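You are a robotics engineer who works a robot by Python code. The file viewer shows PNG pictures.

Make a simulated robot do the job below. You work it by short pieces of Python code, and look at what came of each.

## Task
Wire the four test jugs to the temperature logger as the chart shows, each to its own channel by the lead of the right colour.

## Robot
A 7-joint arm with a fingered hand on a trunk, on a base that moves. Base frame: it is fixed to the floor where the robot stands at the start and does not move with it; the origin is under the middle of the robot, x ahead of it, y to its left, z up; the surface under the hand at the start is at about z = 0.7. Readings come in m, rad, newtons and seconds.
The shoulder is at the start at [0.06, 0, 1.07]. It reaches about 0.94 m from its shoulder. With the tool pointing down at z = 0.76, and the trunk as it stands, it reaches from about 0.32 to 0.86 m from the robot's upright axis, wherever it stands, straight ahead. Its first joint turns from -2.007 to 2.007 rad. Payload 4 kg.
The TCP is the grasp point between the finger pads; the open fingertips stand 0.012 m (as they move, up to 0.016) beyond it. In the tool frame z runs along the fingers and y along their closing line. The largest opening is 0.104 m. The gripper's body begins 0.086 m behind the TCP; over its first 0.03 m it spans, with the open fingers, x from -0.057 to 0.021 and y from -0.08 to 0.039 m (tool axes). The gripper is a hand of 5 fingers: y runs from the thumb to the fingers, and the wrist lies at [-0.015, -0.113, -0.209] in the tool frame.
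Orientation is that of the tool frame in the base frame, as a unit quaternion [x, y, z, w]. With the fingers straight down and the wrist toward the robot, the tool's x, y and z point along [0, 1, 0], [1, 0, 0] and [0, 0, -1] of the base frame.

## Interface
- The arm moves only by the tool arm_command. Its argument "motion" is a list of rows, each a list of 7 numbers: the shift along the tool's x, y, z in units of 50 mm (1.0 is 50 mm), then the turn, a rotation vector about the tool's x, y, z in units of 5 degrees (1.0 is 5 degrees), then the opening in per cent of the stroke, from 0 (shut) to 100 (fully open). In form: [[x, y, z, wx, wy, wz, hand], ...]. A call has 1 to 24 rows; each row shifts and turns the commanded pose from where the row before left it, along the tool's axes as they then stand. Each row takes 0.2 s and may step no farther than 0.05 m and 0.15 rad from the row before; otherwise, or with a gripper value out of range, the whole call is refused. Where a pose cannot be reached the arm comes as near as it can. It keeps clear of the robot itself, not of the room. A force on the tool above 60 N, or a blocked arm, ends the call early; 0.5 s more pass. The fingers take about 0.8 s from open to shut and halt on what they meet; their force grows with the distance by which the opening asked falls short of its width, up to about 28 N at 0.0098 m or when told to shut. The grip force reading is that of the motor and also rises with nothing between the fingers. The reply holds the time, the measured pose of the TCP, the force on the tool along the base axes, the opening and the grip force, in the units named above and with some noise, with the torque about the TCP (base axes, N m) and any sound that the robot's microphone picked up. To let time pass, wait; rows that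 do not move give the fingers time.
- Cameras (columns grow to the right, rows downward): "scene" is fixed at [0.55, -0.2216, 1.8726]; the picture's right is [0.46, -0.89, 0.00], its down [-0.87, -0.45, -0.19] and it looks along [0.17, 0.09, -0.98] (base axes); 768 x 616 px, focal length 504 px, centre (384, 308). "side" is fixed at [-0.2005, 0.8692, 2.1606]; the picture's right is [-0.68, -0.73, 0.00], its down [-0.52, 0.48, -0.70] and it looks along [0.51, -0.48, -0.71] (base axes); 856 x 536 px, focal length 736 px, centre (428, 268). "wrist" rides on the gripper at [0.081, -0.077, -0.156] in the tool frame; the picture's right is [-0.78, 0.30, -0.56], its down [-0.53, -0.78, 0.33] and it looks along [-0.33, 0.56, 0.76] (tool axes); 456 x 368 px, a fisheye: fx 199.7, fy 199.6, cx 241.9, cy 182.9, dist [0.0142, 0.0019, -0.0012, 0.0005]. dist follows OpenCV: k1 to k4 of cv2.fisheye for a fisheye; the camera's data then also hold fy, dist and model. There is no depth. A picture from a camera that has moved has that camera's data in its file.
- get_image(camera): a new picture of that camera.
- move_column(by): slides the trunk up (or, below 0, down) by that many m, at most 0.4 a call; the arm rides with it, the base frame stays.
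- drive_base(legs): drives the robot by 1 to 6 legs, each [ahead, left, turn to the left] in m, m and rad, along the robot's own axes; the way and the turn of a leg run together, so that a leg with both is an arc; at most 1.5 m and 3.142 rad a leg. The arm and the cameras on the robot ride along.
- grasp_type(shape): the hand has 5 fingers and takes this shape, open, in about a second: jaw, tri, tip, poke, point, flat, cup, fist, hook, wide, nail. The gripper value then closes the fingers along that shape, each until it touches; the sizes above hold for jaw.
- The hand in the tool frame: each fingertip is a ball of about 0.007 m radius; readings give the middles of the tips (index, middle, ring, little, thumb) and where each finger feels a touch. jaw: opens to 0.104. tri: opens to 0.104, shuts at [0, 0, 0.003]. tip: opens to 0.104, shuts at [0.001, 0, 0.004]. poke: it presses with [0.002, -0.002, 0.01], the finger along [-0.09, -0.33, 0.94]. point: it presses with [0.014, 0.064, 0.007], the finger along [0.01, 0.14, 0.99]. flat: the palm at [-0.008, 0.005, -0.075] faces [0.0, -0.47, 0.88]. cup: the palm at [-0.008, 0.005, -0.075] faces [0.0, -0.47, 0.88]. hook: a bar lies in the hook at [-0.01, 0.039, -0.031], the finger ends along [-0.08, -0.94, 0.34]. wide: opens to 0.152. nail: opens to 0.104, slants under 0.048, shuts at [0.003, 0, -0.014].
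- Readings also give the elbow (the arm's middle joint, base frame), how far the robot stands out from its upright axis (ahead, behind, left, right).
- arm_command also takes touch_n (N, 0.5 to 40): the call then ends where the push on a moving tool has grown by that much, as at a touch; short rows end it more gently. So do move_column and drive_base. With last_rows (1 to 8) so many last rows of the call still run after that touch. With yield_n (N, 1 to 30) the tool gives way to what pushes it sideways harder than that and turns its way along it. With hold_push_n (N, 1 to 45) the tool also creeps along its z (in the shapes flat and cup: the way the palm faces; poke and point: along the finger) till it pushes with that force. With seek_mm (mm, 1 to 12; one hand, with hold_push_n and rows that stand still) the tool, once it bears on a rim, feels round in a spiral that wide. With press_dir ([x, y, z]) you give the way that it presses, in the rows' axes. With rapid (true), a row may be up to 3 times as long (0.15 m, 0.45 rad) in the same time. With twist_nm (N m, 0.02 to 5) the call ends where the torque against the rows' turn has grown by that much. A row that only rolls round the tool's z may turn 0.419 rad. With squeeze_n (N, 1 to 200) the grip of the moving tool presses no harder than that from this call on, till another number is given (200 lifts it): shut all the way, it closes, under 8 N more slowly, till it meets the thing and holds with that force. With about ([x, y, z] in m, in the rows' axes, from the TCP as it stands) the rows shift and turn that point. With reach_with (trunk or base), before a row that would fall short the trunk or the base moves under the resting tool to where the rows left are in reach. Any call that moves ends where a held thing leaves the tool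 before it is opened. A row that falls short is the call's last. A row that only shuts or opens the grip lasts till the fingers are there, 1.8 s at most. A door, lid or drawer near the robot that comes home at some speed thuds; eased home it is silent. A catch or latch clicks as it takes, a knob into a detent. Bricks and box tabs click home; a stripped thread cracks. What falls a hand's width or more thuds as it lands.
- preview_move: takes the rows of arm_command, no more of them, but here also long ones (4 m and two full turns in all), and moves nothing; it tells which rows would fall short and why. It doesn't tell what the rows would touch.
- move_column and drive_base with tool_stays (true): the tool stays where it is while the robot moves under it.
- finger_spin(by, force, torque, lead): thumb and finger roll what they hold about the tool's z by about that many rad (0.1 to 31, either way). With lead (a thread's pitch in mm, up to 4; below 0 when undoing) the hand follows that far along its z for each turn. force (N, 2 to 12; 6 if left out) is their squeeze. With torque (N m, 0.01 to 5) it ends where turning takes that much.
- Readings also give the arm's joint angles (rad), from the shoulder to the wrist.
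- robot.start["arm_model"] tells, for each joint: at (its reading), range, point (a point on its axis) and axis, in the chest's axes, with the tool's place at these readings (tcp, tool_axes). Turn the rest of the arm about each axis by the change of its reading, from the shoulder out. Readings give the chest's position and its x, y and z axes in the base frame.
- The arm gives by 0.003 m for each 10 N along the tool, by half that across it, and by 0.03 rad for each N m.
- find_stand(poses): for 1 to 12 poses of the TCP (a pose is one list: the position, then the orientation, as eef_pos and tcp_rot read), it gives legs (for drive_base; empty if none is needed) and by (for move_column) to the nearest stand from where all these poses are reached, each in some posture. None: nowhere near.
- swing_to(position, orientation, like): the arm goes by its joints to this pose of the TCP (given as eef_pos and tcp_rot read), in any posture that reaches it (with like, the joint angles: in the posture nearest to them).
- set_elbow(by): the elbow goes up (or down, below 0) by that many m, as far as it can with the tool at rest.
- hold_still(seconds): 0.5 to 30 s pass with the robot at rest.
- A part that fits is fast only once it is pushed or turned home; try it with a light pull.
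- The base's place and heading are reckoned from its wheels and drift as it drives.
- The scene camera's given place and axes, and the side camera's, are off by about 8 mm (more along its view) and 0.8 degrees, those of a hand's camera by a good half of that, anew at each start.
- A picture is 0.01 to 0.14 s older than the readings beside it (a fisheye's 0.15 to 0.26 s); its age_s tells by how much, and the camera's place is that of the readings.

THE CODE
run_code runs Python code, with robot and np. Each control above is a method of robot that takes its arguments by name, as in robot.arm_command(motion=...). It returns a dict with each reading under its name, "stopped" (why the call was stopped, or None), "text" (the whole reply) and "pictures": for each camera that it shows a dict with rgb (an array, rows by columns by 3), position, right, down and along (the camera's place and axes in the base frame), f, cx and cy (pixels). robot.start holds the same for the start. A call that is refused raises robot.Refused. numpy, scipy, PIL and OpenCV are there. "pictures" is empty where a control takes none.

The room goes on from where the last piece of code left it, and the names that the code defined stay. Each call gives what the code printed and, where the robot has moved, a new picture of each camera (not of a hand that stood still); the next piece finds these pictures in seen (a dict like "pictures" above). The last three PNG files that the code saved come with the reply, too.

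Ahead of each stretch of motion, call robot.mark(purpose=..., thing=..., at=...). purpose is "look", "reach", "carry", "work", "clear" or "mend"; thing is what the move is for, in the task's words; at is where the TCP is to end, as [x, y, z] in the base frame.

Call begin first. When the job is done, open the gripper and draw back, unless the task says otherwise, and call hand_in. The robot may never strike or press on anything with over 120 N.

Request:
begin()

```text
The code runs in /workdir/runs/start0.
clock: 0.0
eef_pos: [0.4786, 0.0388, 1.0124]
tcp_rot: [0.707, 0.707, -0.001, -0.001]
contact_force: [-0.5, 0.2, -0.1]
torque: [0.01, -0.03, -0.02]
finger_gap: 0.1035
grip_force: 0.1
shape: jaw
fingertips: [[0.0055, 0.0592, 0.0031], [-0.0111, 0.0596, 0.0038], [-0.0279, 0.0591, 0.0001], [-0.0433, 0.0574, -0.0191], [-0.0007, -0.0587, 0.0015]]
joint angles: [-0.574, 0.052, -0.515, 2.124, -0.049, 0.326, 0.11]
elbow: [0.0765, 0.0101, 1.4203]
trunk travel left (down, up): [-0.65, 0.34]
robot x, y, heading: [-0.0008, -0.0009, 0.002]
stands out: [0.555, 0.276, 0.276, 0.276]
chest position: [0.0013, 0.0004, 1.0703]
chest axes: [[1.0, 0.0, -0.0008], [0.0, 1.0, -0.0007], [0.0008, 0.0007, 1.0]]
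at 0 s; pictures: scene, wrist, side
```

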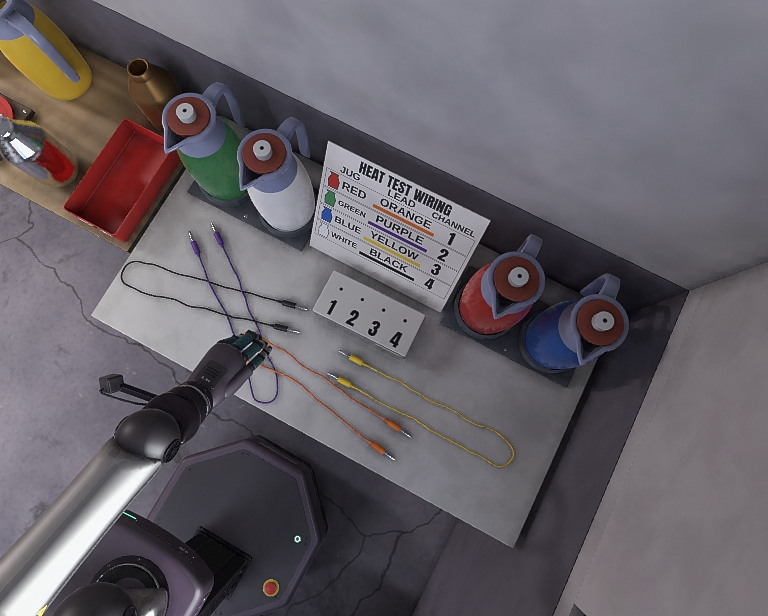

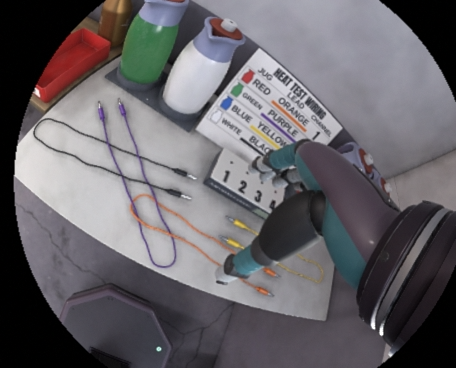

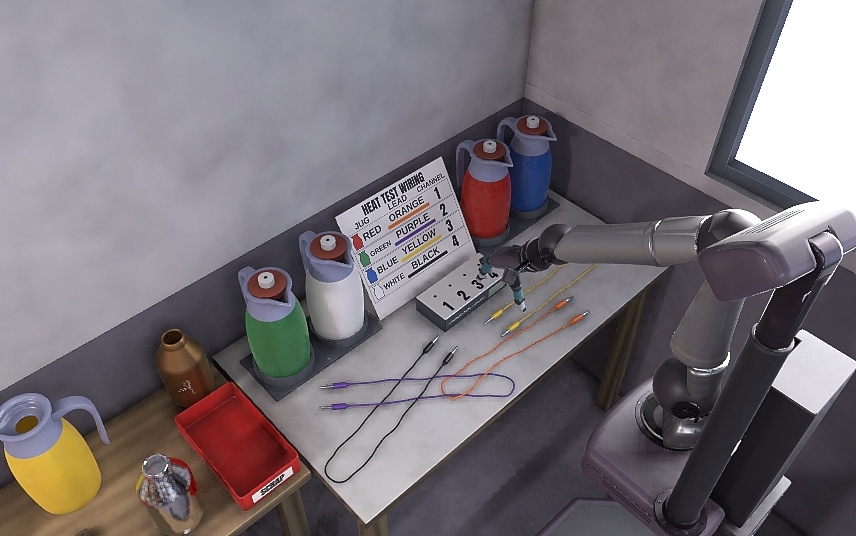

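```python
import numpy as np, cv2, json
from PIL import Image
S=robot.start
print(S.keys())
for k,v in S['pictures'].items():
    print(k,{a:(b if a!='rgb' else b.shape) for a,b in v.items()})
print(S['arm_model'])
def crop(img,x0,y0,x1,y1,s,name):
    c=img[y0:y1,x0:x1]
    c=cv2.resize(c,None,fx=s,fy=s,interpolation=cv2.INTER_CUBIC)
    Image.fromarray(c).save(name)
P=S['pictures']
crop(P['scene']['rgb'],140,60,660,400,3,'a.png')
crop(P['scene']['rgb'],90,200,540,490,3,'b.png')
crop(P['side']['rgb'],210,100,640,500,3,'c.png')
```

```text
dict_keys(['stopped', 'text', 'clock', 'eef_pos', 'tcp_rot', 'contact_force', 'torque', 'finger_gap', 'grip_force', 'shape', 'fingertips', 'joint angles', 'elbow', 'trunk travel left (down, up)', 'robot x, y, heading', 'stands out', 'chest position', 'chest axes', 'pictures', 'arm_model'])
scene {'position': array([ 0.55  , -0.2216,  1.8726]), 'right': array([ 0.4606, -0.8876,  0.    ]), 'down': array([-0.8713, -0.4522, -0.1904]), 'along': array([ 0.169 ,  0.0877, -0.9817]), 'f': 503.6, 'cx': 384.0, 'cy': 308.0, 'age_s': 0.021, 'rgb': (616, 768, 3)}
wrist {'position': array([0.402 , 0.1186, 1.169 ]), 'right': array([ 0.2957, -0.7757,  0.5574]), 'down': array([-0.777 , -0.5348, -0.332 ]), 'along': array([ 0.5558, -0.3349, -0.7609]), 'f': 199.7, 'cx': 241.9, 'cy': 182.9, 'fy': 199.6, 'dist': array([ 0.0142,  0.0019, -0.0012,  0.0005]), 'model': 'fisheye', 'age_s': 0.172, 'rgb': (368, 456, 3)}
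side {'position': array([-0.2005,  0.8692,  2.1606]), 'right': array([-0.6797, -0.7334,  0.    ]), 'down': array([-0.5231,  0.4848, -0.7009]), 'along': array([ 0.5141, -0.4765, -0.7132]), 'f': 736.3, 'cx': 428.0, 'cy': 268.0, 'age_s': 0.027, 'rgb': (536, 856, 3)}
{'at': [-0.57491, 0.05323, -0.51522, 2.12407, -0.04887, 0.32725, 0.11013], 'range': [[-1.95477, 1.95477], [-0.31416, 2.70526], [-2.56563, 2.56563], [0.03491, 2.6529], [-2.86234, 2.86234], [-2.00713, 2.00713], [-3.00197, 3.00197]], 'point': [[0.0592, -0.0007, -0.0998], [0.0592, -0.0008, 0.0002], [0.0638, 0.0022, 0.105], [0.0745, 0.0091, 0.3497], [0.1669, 0.0131, 0.2866], [0.3634, 0.0215, 0.1525], [0.4056, 0.0215, 0.0966]], 'axis': [[0.0008, 0.0007, -1.0], [-0.5437, 0.8393, 0.0002], [0.0438, 0.0282, 0.9986], [-0.0602, 0.9979, -0.0255], [0.8255, 0.0354, -0.5633], [-0.0875, 0.994, -0.0658], [0.6025, 0.0002, -0.7981]], 'slides': [False, False, False, False, False, False, False], 'tcp': [0.4771, 0.0366, -0.0566], 'tool_axes': [[0.0002, 1.0, 0.0004], [1.0, -0.0002, 0.0008], [0.0008, 0.0004, -1.0]]}
at 0 s; pictures: a.png, b.png, c.png
```

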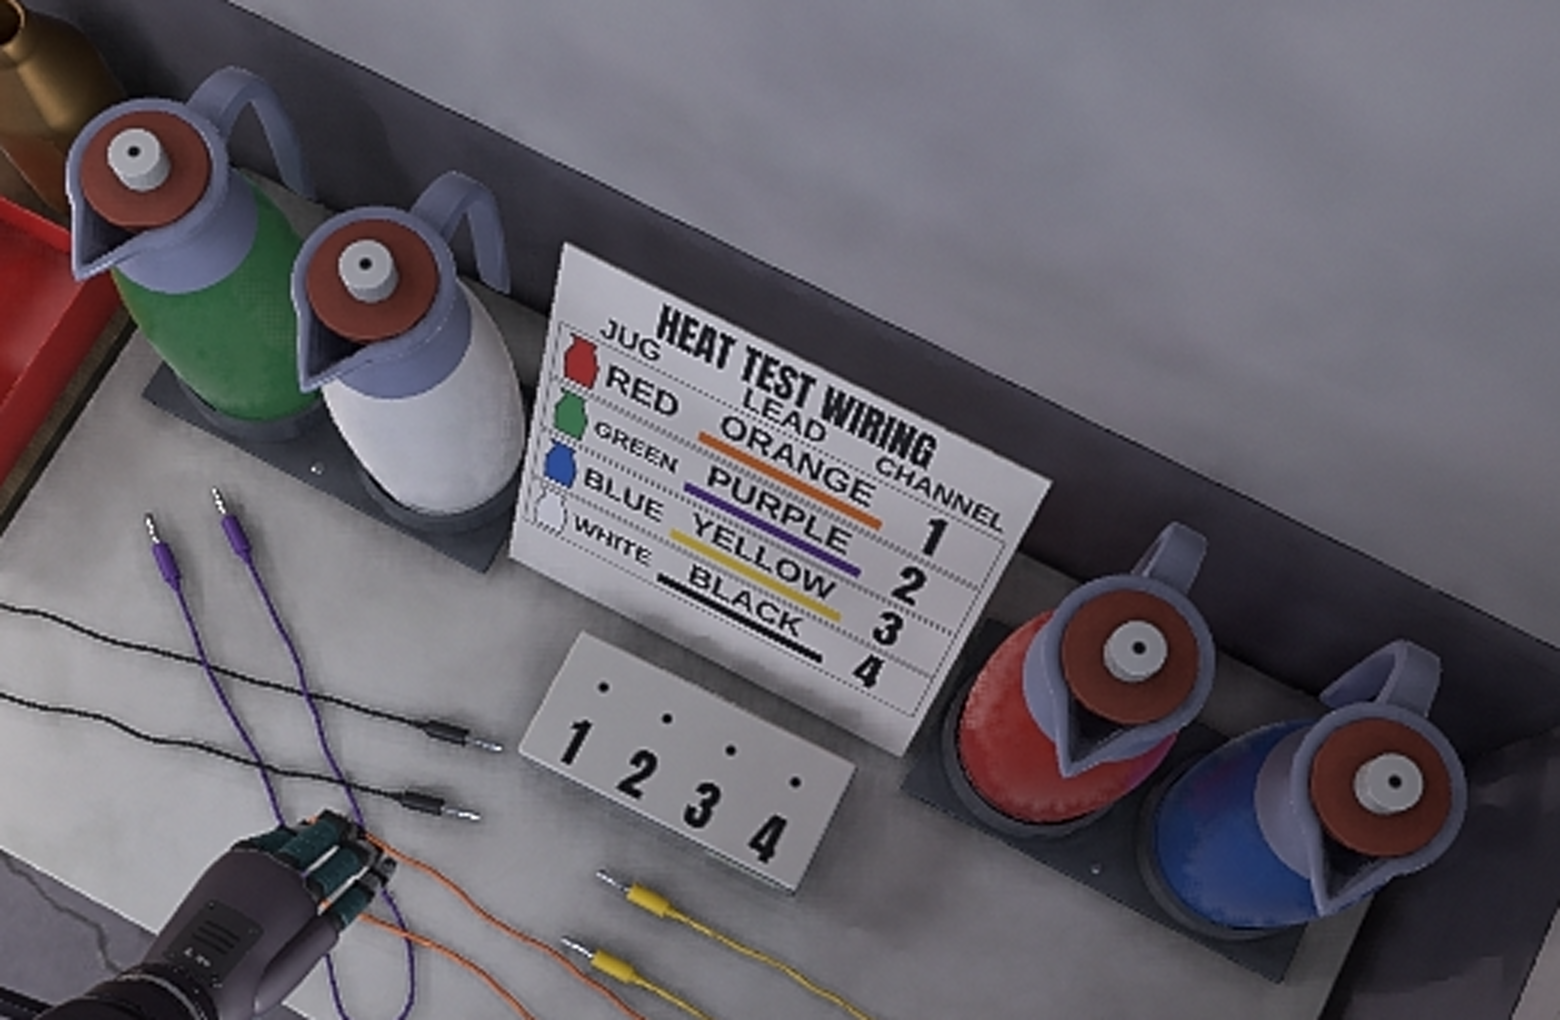

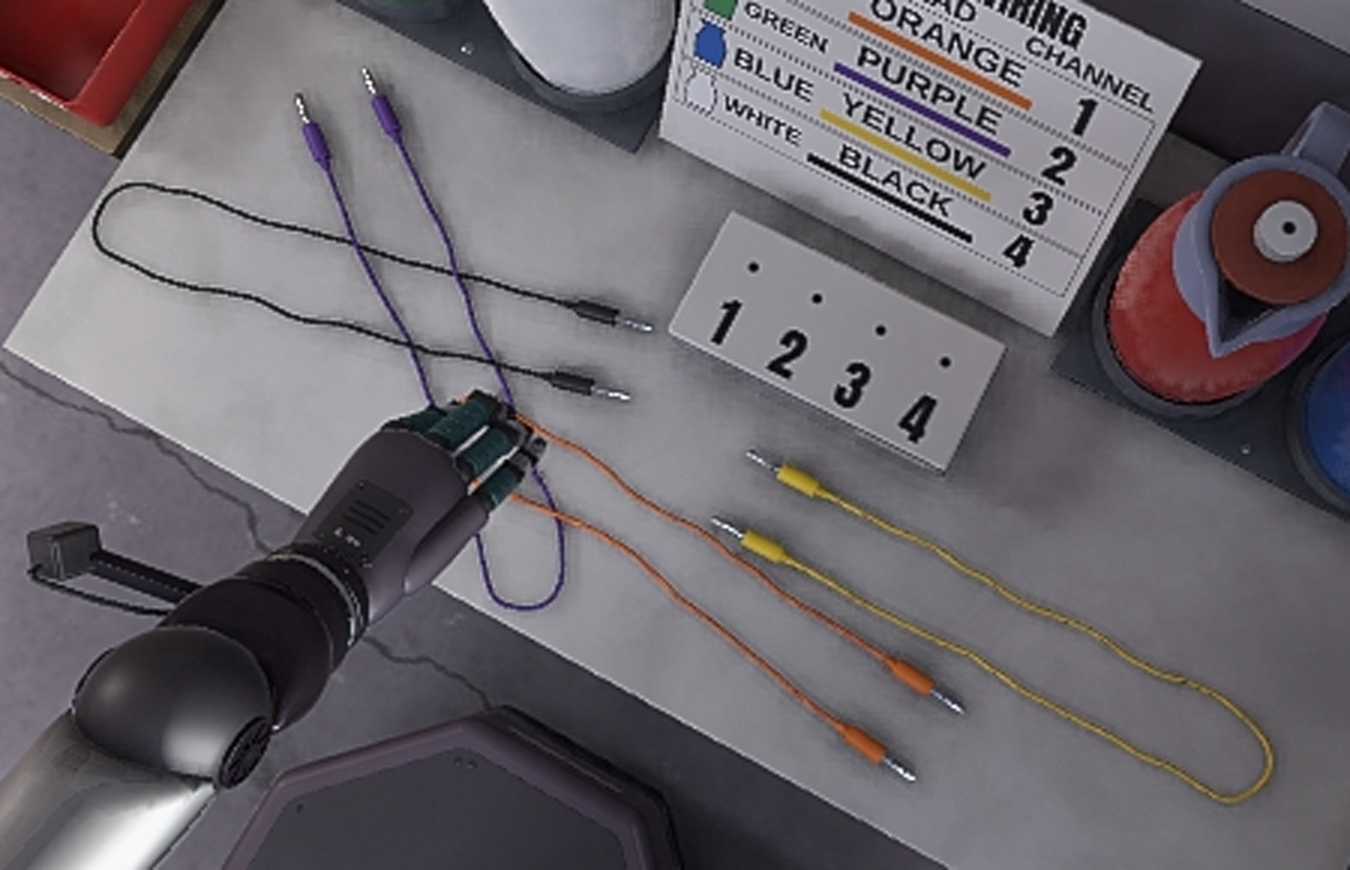

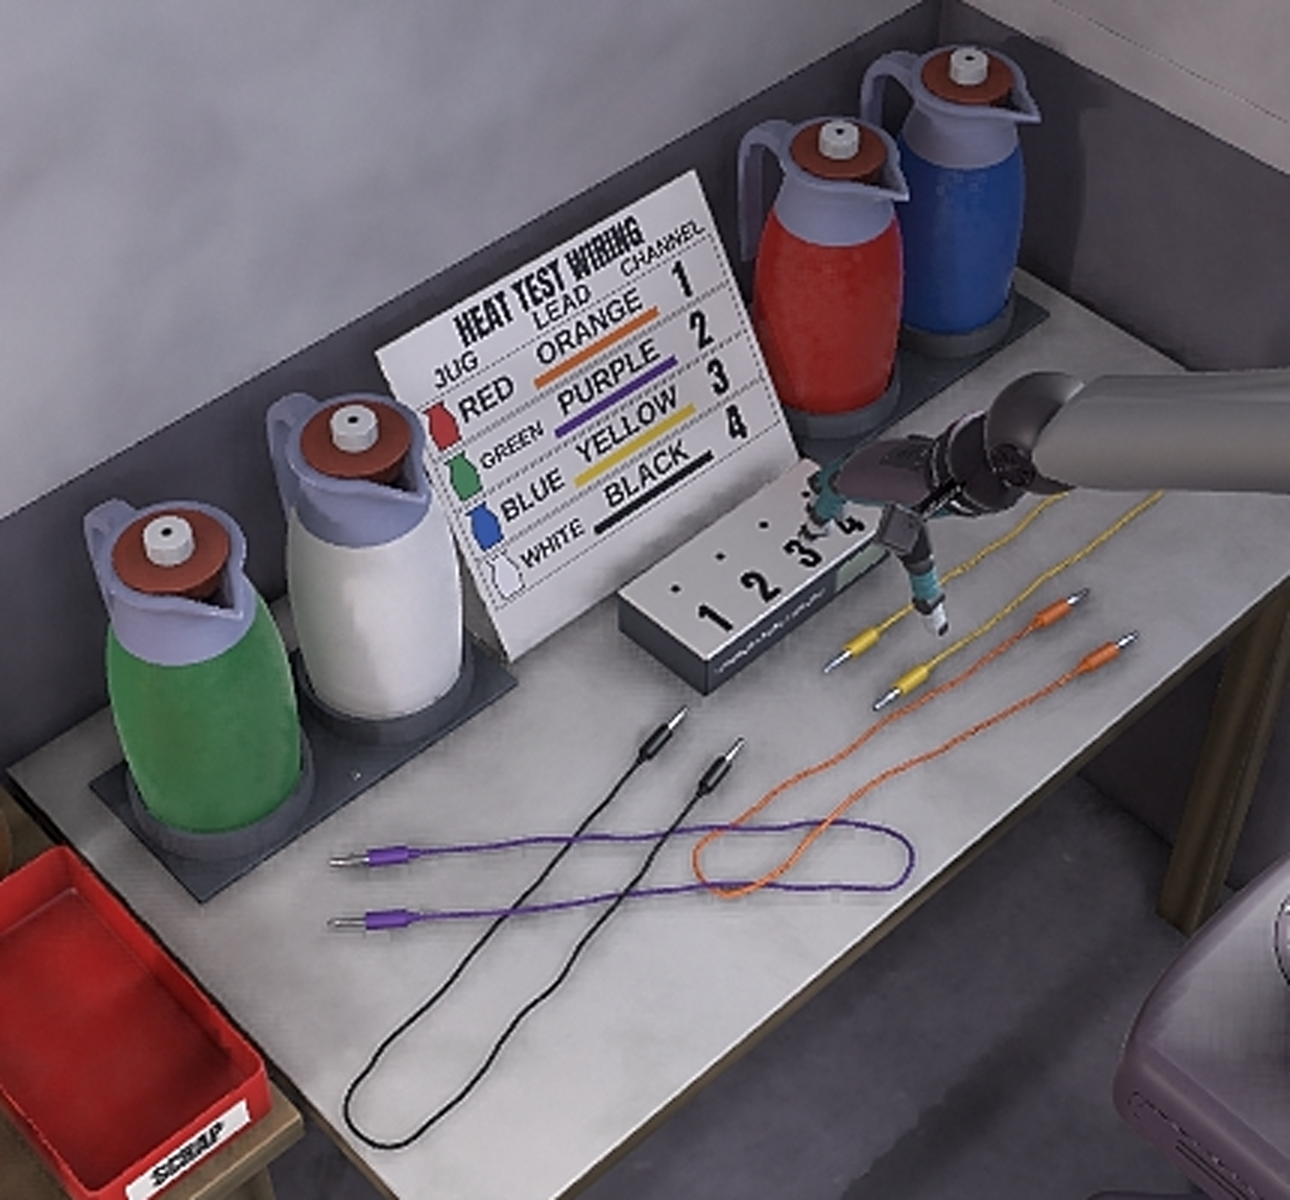

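```python
def avg(cam,n=8):
    ims=[];
    for i in range(n):
        r=robot.get_image(camera=cam)
        p=r['pictures'][cam]
        ims.append(p['rgb'].astype(np.float32))
    q=dict(p); q['rgb']=np.clip(np.mean(ims,0)+0.5,0,255).astype(np.uint8); q['fl']=np.mean(ims,0)
    q['r']={k:v for k,v in r.items() if k!='pictures'}
    return q
A0={c:avg(c,8) for c in ['scene','side','wrist']}
print(A0['wrist']['r'])
crop(A0['scene']['rgb'],170,210,320,410,7,'a.png')
crop(A0['side']['rgb'],310,325,530,425,7,'b.png')
crop(A0['wrist']['rgb'],20,80,340,320,5,'c.png')
```

```text
{'stopped': None, 'text': 'taken', 'taken': ''}
at 0 s; pictures: a.png, b.png, c.png
```

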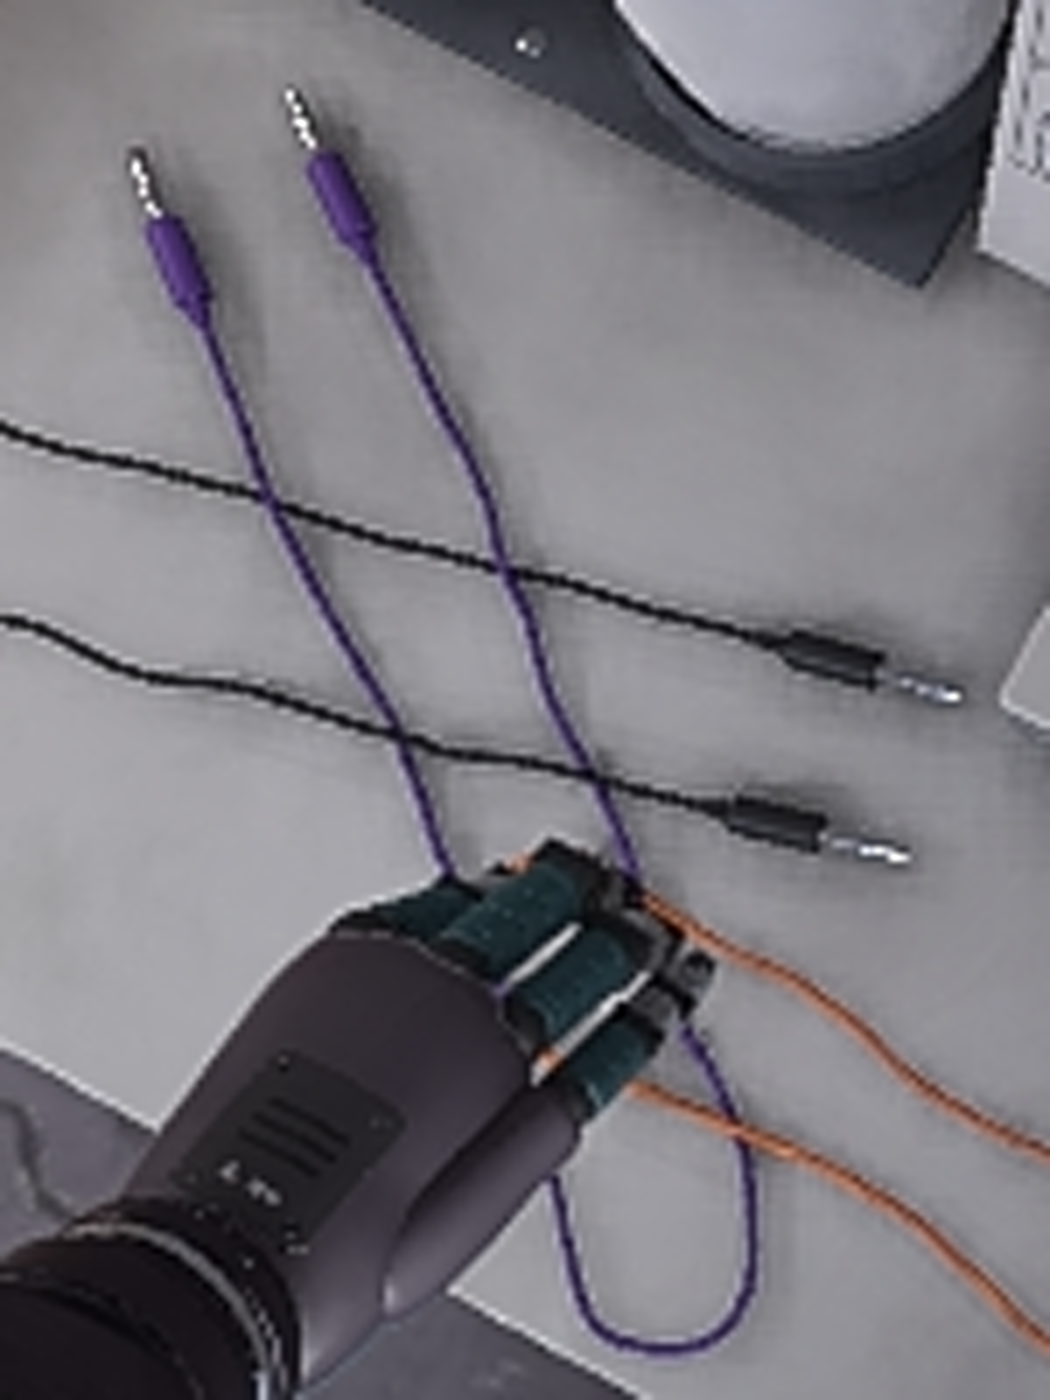

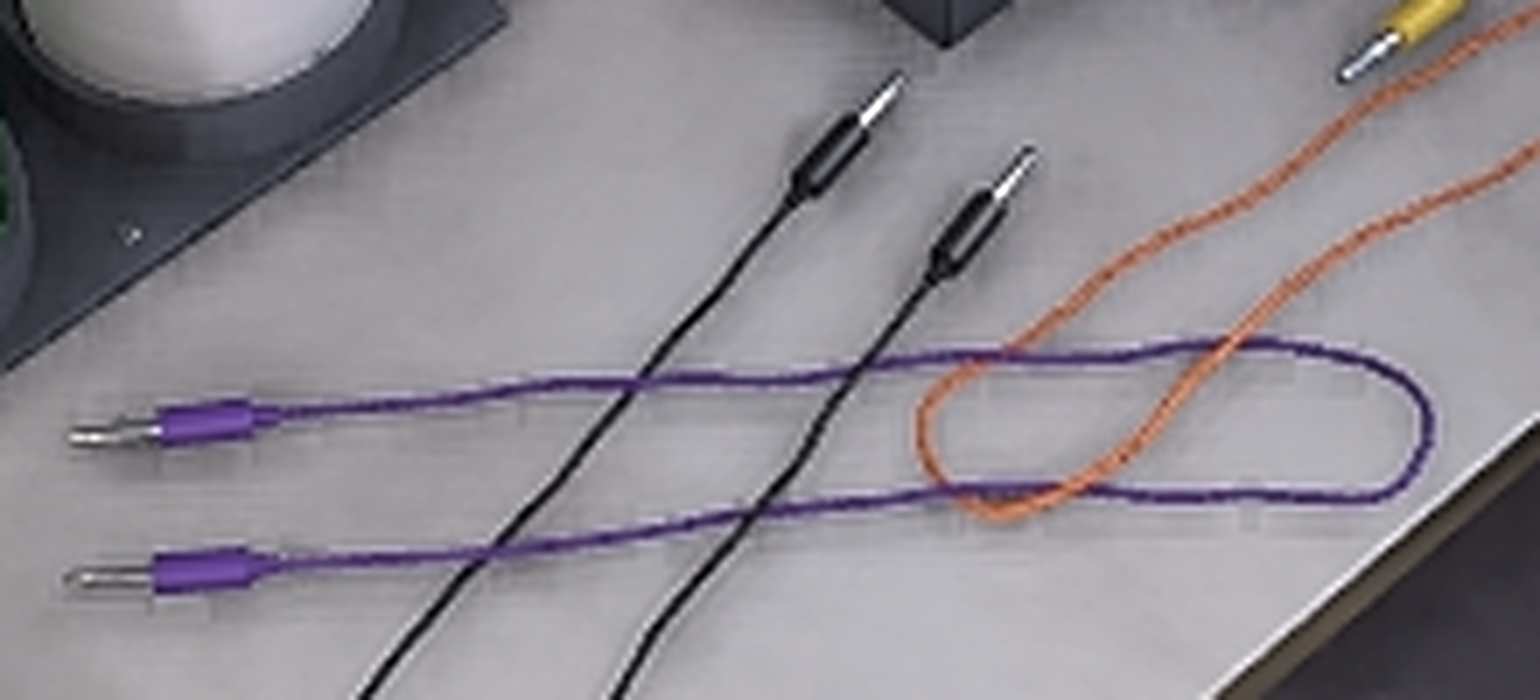

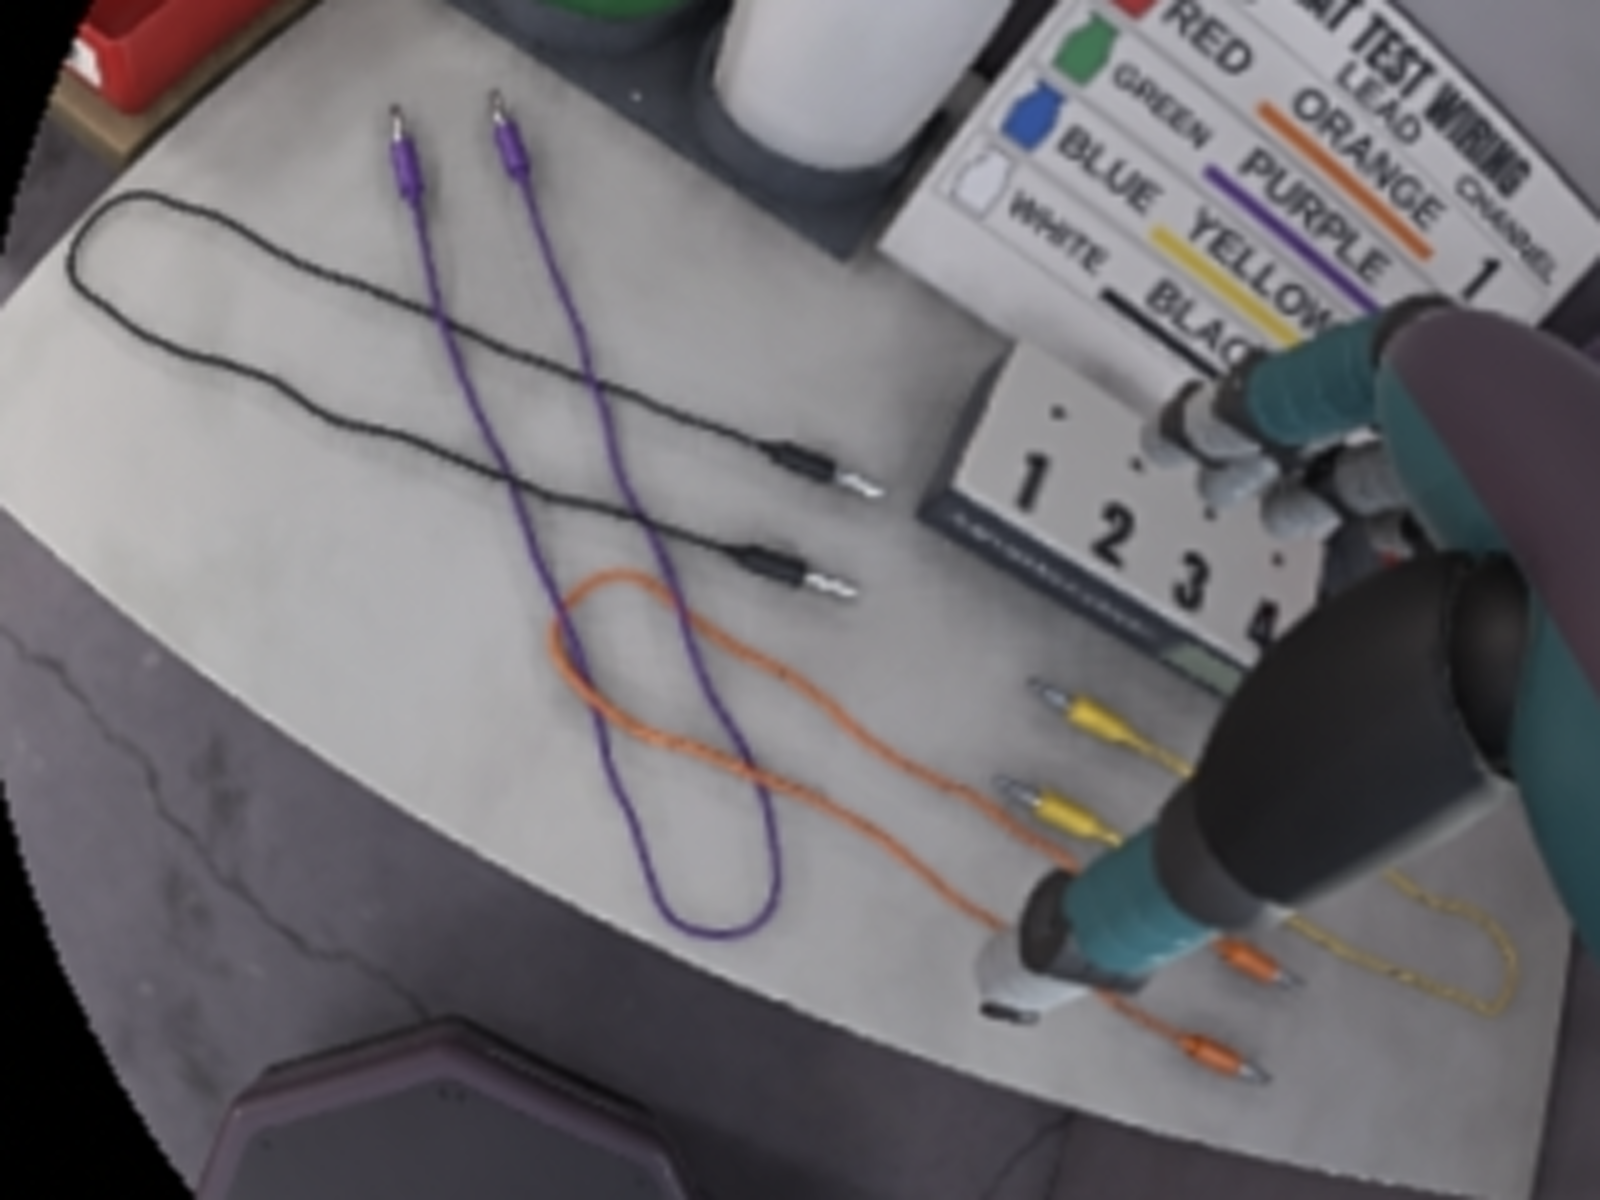

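```python
from scipy.spatial.transform import Rotation as Rot
from scipy.optimize import least_squares
def camR(c):
    R=np.stack([c['right'],c['down'],c['along']],1).astype(float)
    u,s,vt=np.linalg.svd(R); return u@vt
def proj(c,X,R=None,t=None):
    X=np.atleast_2d(X).astype(float)
    R=camR(c) if R is None else R; t=c['position'] if t is None else t
    Y=(X-t)@R
    if c.get('model')=='fisheye':
        r=np.hypot(Y[:,0],Y[:,1]); th=np.arctan2(r,Y[:,2]); k=c['dist']
        td=th*(1+k[0]*th**2+k[1]*th**4+k[2]*th**6+k[3]*th**8)
        s=td/np.maximum(r,1e-12)
        return np.stack([c['f']*Y[:,0]*s+c['cx'],c['fy']*Y[:,1]*s+c['cy']],1)
    return np.stack([c['f']*Y[:,0]/Y[:,2]+c['cx'],c['f']*Y[:,1]/Y[:,2]+c['cy']],1)
def ray(c,uv,R=None):
    R=camR(c) if R is None else R
    u,v=uv
    if c.get('model')=='fisheye':
        x=(u-c['cx'])/c['f']; y=(v-c['cy'])/c['fy']; td=np.hypot(x,y); th=td; k=c['dist']
        for i in range(20): th=td/(1+k[0]*th**2+k[1]*th**4+k[2]*th**6+k[3]*th**8)
        d=np.array([np.sin(th)*x/max(td,1e-12),np.sin(th)*y/max(td,1e-12),np.cos(th)])
    else:
        d=np.array([(u-c['cx'])/c['f'],(v-c['cy'])/c['f'],1.]); d/=np.linalg.norm(d)
    return R@d
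def onz(c,uv,z):
    d=ray(c,uv); return c['position']+d*(z-c['position'][2])/d[2]
def tri(obs):
    A=np.zeros((3,3));b=np.zeros(3)
    for c,uv in obs:
        d=ray(c,uv);M=np.eye(3)-np.outer(d,d);A+=M;b+=M@c['position']
    X=np.linalg.solve(A,b)
    return X,[np.round(proj(c,X)[0]-uv,1) for c,uv in obs]
def blob(c,uv,r=3,dark=True):
    g=c['rgb'].astype(float).mean(2) if 'fl' not in c else c['fl'].mean(2)
    u,v=uv
    for it in range(3):
        x0,y0=int(round(u)),int(round(v))
        w=g[y0-r:y0+r+1,x0-r:x0+r+1]
        yy,xx=np.mgrid[y0-r:y0+r+1,x0-r:x0+r+1]
        m=(xx-u)**2+(yy-v)**2<=(r+0.3)**2
        bg=np.percentile(w[m],70 if dark else 30)
        d=(bg-w) if dark else (w-bg)
        d=np.clip(d-0.15*d[m].max(),0,None)*m
        u=(d*xx).sum()/d.sum(); v=(d*yy).sum()/d.sum()
    return np.array([u,v])
def grid(img,x0,y0,x1,y1,s,name=None,step=10,pts=None,gam=1.0):
    c=img[y0:y1,x0:x1]
    if gam!=1: c=(255*(c/255.)**gam).astype(np.uint8)
    c=cv2.resize(c,None,fx=s,fy=s,interpolation=cv2.INTER_CUBIC).copy()
    for x in range((x0//step+1)*step,x1,step):
        X=int((x-x0+0.5)*s); cv2.line(c,(X,0),(X,8),(255,255,0),1); cv2.putText(c,str(x),(X-12,20),0,0.4,(255,255,0),1)
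    for y in range((y0//step+1)*step,y1,step):
        Y=int((y-y0+0.5)*s); cv2.line(c,(0,Y),(8,Y),(255,255,0),1); cv2.putText(c,str(y),(10,Y+4),0,0.4,(255,255,0),1)
    if pts is not None:
        for p in pts:
            cv2.drawMarker(c,(int((p[0]-x0+0.5)*s),int((p[1]-y0+0.5)*s)),(0,255,0),cv2.MARKER_CROSS,9,1)
    if name: Image.fromarray(c).save(name)
    return c
sc,sd,wr=A0['scene'],A0['side'],A0['wrist']
f=lambda x,y,x0,y0,s:(x0+(x+0.5)/s-0.5,y0+(y+0.5)/s-0.5)
ob={}
ob['c1']=dict(scene=blob(sc,f(603,687,140,60,3)),side=blob(sd,f(676,588,210,100,3)),wrist=blob(wr,f(1058,411,20,80,5)))
ob['c2']=dict(scene=blob(sc,f(667,718,140,60,3)),side=blob(sd,f(720,556,210,100,3)))
ob['c3']=dict(scene=blob(sc,f(731,750,140,60,3)),side=blob(sd,f(764,524,210,100,3)))
ob['c4']=dict(scene=blob(sc,f(796,782,140,60,3)),wrist=blob(wr,f(1277,558,20,80,5),2))
ob['jg']=dict(scene=blob(sc,f(133,151,140,60,3)),side=blob(sd,f(167,531,210,100,3)))
ob['jw']=dict(scene=blob(sc,f(365,263,140,60,3)),side=blob(sd,f(353,421,210,100,3)))
ob['jr']=dict(scene=blob(sc,f(1138,647,140,60,3)),side=blob(sd,f(839,133,210,100,3),2))
ob['jb']=dict(scene=blob(sc,f(1394,781,140,60,3)),side=blob(sd,f(969,59,210,100,3),2))
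for k,o in ob.items():
    print(k,{a:np.round(b,2) for a,b in o.items()},tri([(A0[a],b) for a,b in o.items()]))
grid(wr['rgb'],170,0,340,170,8,'a.png')
grid(sc['rgb'],300,260,440,470,7,'b.png')
grid(sd['rgb'],400,240,600,370,7,'c.png')
```

```text
c1 {'scene': array([340.71, 288.63]), 'side': array([434.7 , 295.78]), 'wrist': array([231.15, 162.09])} (array([ 0.73461939, -0.01298413,  0.75615594]), [array([-0.7,  0.6]), array([-2.3, -1.6]), array([-0.1,  2.1])])
c2 {'scene': array([361.9 , 299.06]), 'side': array([449.63, 285.04])} (array([ 0.73460008, -0.06953415,  0.75164295]), [array([0.1, 1.8]), array([-1.5, -0.5])])
c3 {'scene': array([383.11, 309.71]), 'side': array([464.09, 274.5 ])} (array([ 0.73498939, -0.12365617,  0.752841  ]), [array([0.1, 1.7]), array([-1.4, -0.5])])
c4 {'scene': array([404.65, 320.29]), 'wrist': array([275.05, 191.45])} (array([ 0.74000871, -0.17413188,  0.7624884 ]), [array([-0.4, -1.4]), array([0.2, 1.1])])
jg {'scene': array([184.15, 110.04]), 'side': array([265.07, 276.85])} (array([0.86450334, 0.37250659, 0.99709289]), [array([0.2, 1.7]), array([-1.1, -0.8])])
jw {'scene': array([261.36, 147.48]), 'side': array([327.17, 239.48])} (array([0.86461854, 0.20137357, 0.99953172]), [array([0.1, 1.5]), array([-1. , -0.6])])
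jr {'scene': array([519.23, 275.51]), 'side': array([489.47, 143.34])} (array([ 0.85898659, -0.33075534,  1.00901636]), [array([0.1, 1.1]), array([-0.7, -0.3])])
jb {'scene': array([604.53, 320.09]), 'side': array([532.75, 118.93])} (array([ 0.85324287, -0.49462738,  1.01236717]), [array([0.1, 1.2]), array([-0.7, -0.2])])
at 0 s; pictures: a.png, b.png, c.png
```

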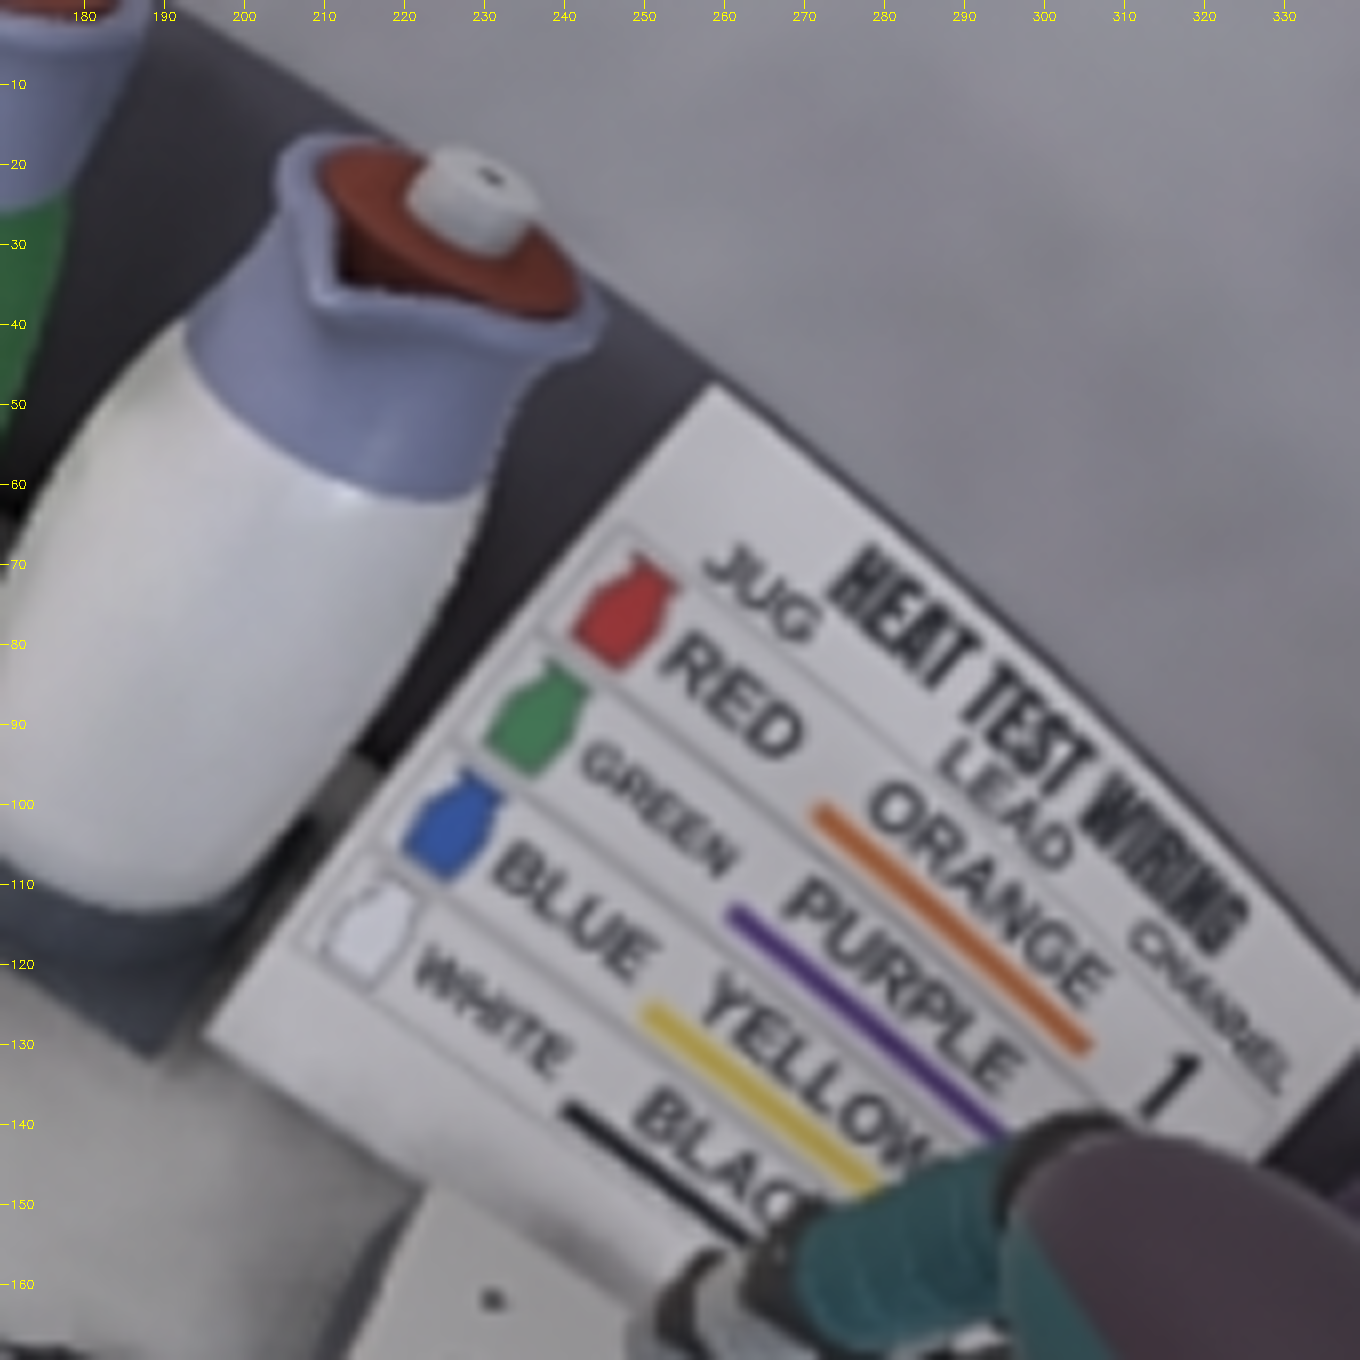

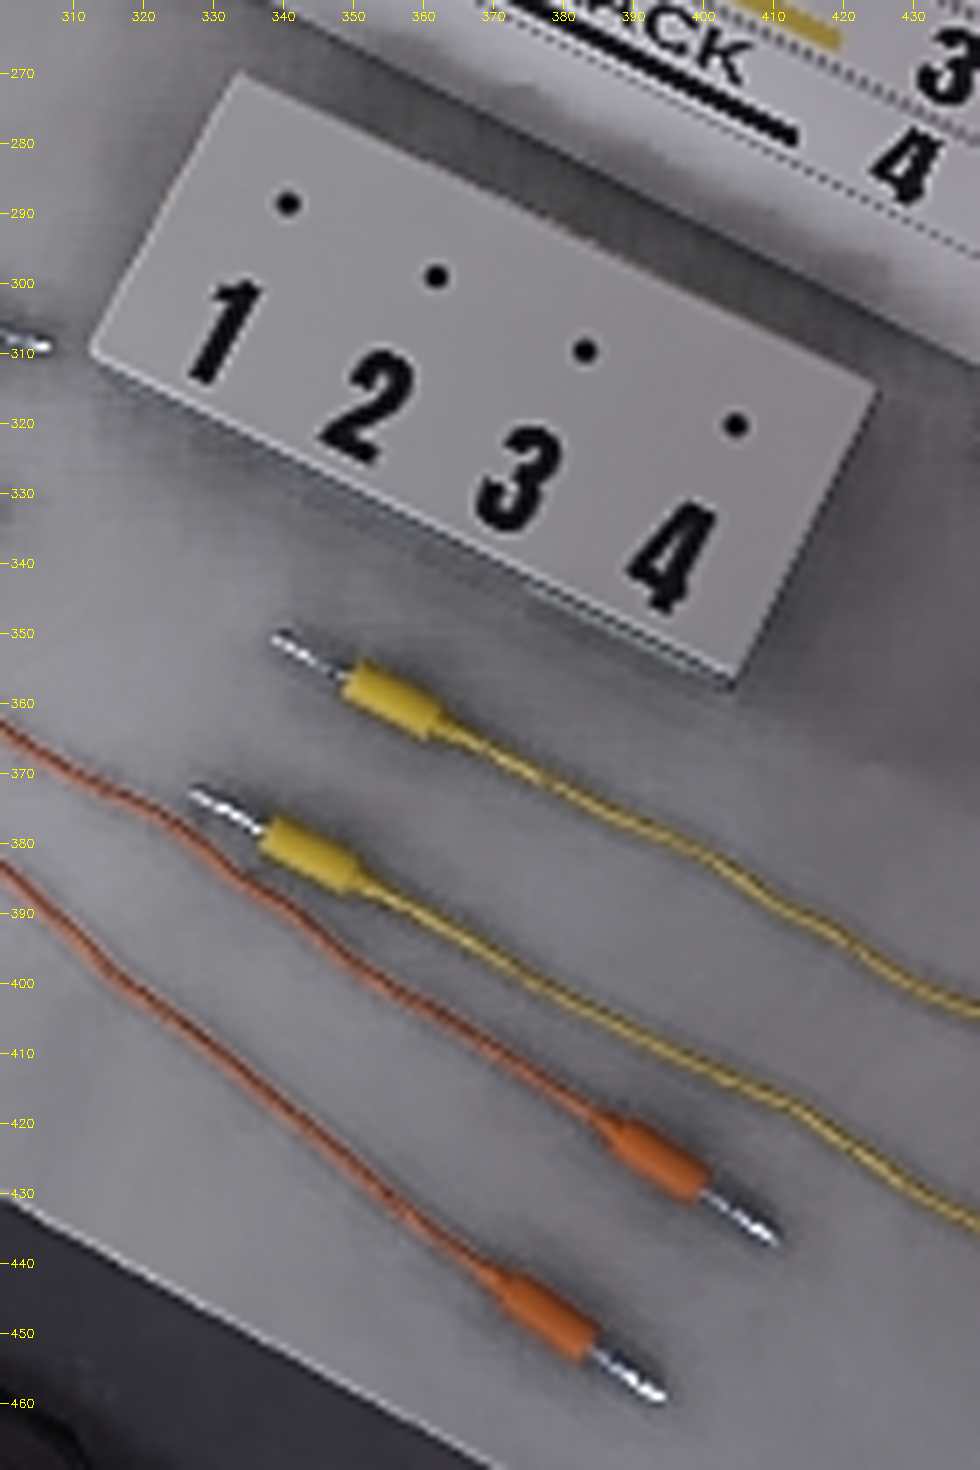

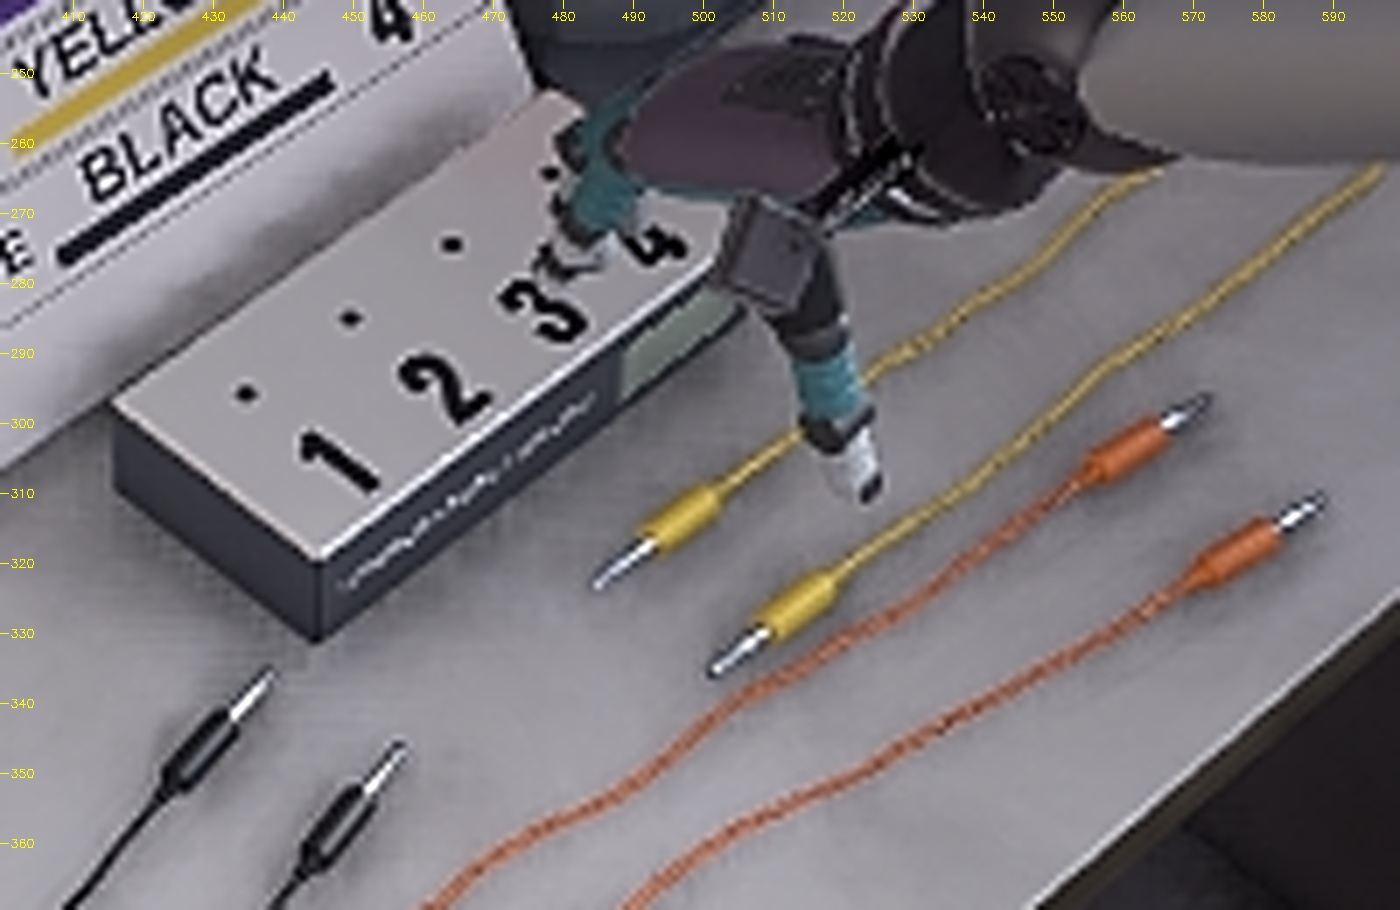

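```python
def tiles(items,s=10,h=12,cols=6,name='a.png',gam=0.8):
    T=[]
    for lab,c,uv in items:
        x,y=int(round(uv[0])),int(round(uv[1]))
        im=cv2.copyMakeBorder(c['rgb'],h+2,h+2,h+2,h+2,cv2.BORDER_REPLICATE)
        t=im[y+2:y+2+2*h+1,x+2:x+2+2*h+1]
        t=(255*(t/255.)**gam).astype(np.uint8)
        t=cv2.resize(t,None,fx=s,fy=s,interpolation=cv2.INTER_CUBIC).copy()
        p=(int((uv[0]-x+h+0.5)*s),int((uv[1]-y+h+0.5)*s))
        cv2.drawMarker(t,p,(0,255,0),cv2.MARKER_CROSS,11,1)
        cv2.putText(t,lab,(3,14),0,0.45,(255,255,0),1)
        T.append(t)
    while len(T)%cols: T.append(np.zeros_like(T[0]))
    Image.fromarray(np.vstack([np.hstack(T[i:i+cols]) for i in range(0,len(T),cols)])).save(name)
g=lambda *a:np.array(f(*a))
ob['jw']['wrist']=blob(wr,f(490,177,170,0,8),2)
ob['c4']['side']=blob(sd,f(550,173,400,240,7),2)
ob['lFL']=dict(scene=g(238,70,300,260,7),side=g(110,402,400,240,7),wrist=g(428,1184,170,0,8))
ob['lNL']=dict(scene=g(88,350,300,260,7),side=g(320,558,400,240,7),wrist=g(948,485,20,80,5))
ob['lFR']=dict(scene=g(878,390,300,260,7),side=g(548,87,400,240,7))
ob['lNLb']=dict(side=g(317,644,400,240,7),wrist=g(917,517,20,80,5))
ob['chTL']=dict(scene=g(565,242,140,60,3),side=g(375,351,210,100,3),wrist=g(714,381,170,0,8))
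ob['chBL']=dict(scene=g(509,556,140,60,3),side=g(510,661,210,100,3),wrist=g(202,1036,170,0,8))
ob['chTR']=dict(scene=g(1051,483,140,60,3),side=g(694,169,210,100,3))
ob['scr']=dict(scene=g(529,43,170,210,7),side=g(131,234,310,325,7),wrist=g(637,96,20,80,5))
ob['plNR']=dict(scene=g(920,289,170,210,7),side=g(512,18,310,325,7),wrist=g(847,263,20,80,5))
ob['plNL']=dict(scene=g(142,395,140,60,3),side=g(203,902,210,100,3))
ob['tNL']=dict(scene=g(4,347,90,200,3),side=np.array([365.5,523.5]))
ob['pB']=dict(scene=g(178,265,170,210,7),side=g(203,570,310,325,7),wrist=g(405,168,20,80,5))
ob['pA']=dict(scene=g(340,200,170,210,7),side=g(206,422,310,325,7),wrist=g(511,148,20,80,5))
ob['kA']=dict(scene=g(833,660,170,210,7),side=g(833,157,310,325,7),wrist=g(803,462,20,80,5))
ob['kB']=dict(scene=g(778,824,170,210,7),side=g(971,233,310,325,7),wrist=g(774,565,20,80,5))
ob['yA']=dict(scene=g(392,700,300,260,7),side=g(682,518,400,240,7),wrist=g(1096,720,20,80,5))
ob['yB']=dict(scene=g(310,855,300,260,7),side=g(798,606,400,240,7),wrist=g(1066,815,20,80,5))
ob['oA']=dict(scene=g(661,1161,300,260,7),side=g(1130,449,400,240,7),wrist=g(1252,961,20,80,5))
ob['oB']=dict(scene=g(547,1318,300,260,7),side=g(1239,551,400,240,7),wrist=g(1211,1053,20,80,5))
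items=[(k+' '+a,A0[a],b) for k,o in ob.items() if k[0] not in 'j' and not(k[0]=='c' and len(k)==2) for a,b in o.items()]
tiles(items[:30],name='a.png'); tiles(items[30:],name='b.png')
```

```text
at 0 s; pictures: a.png, b.png
```

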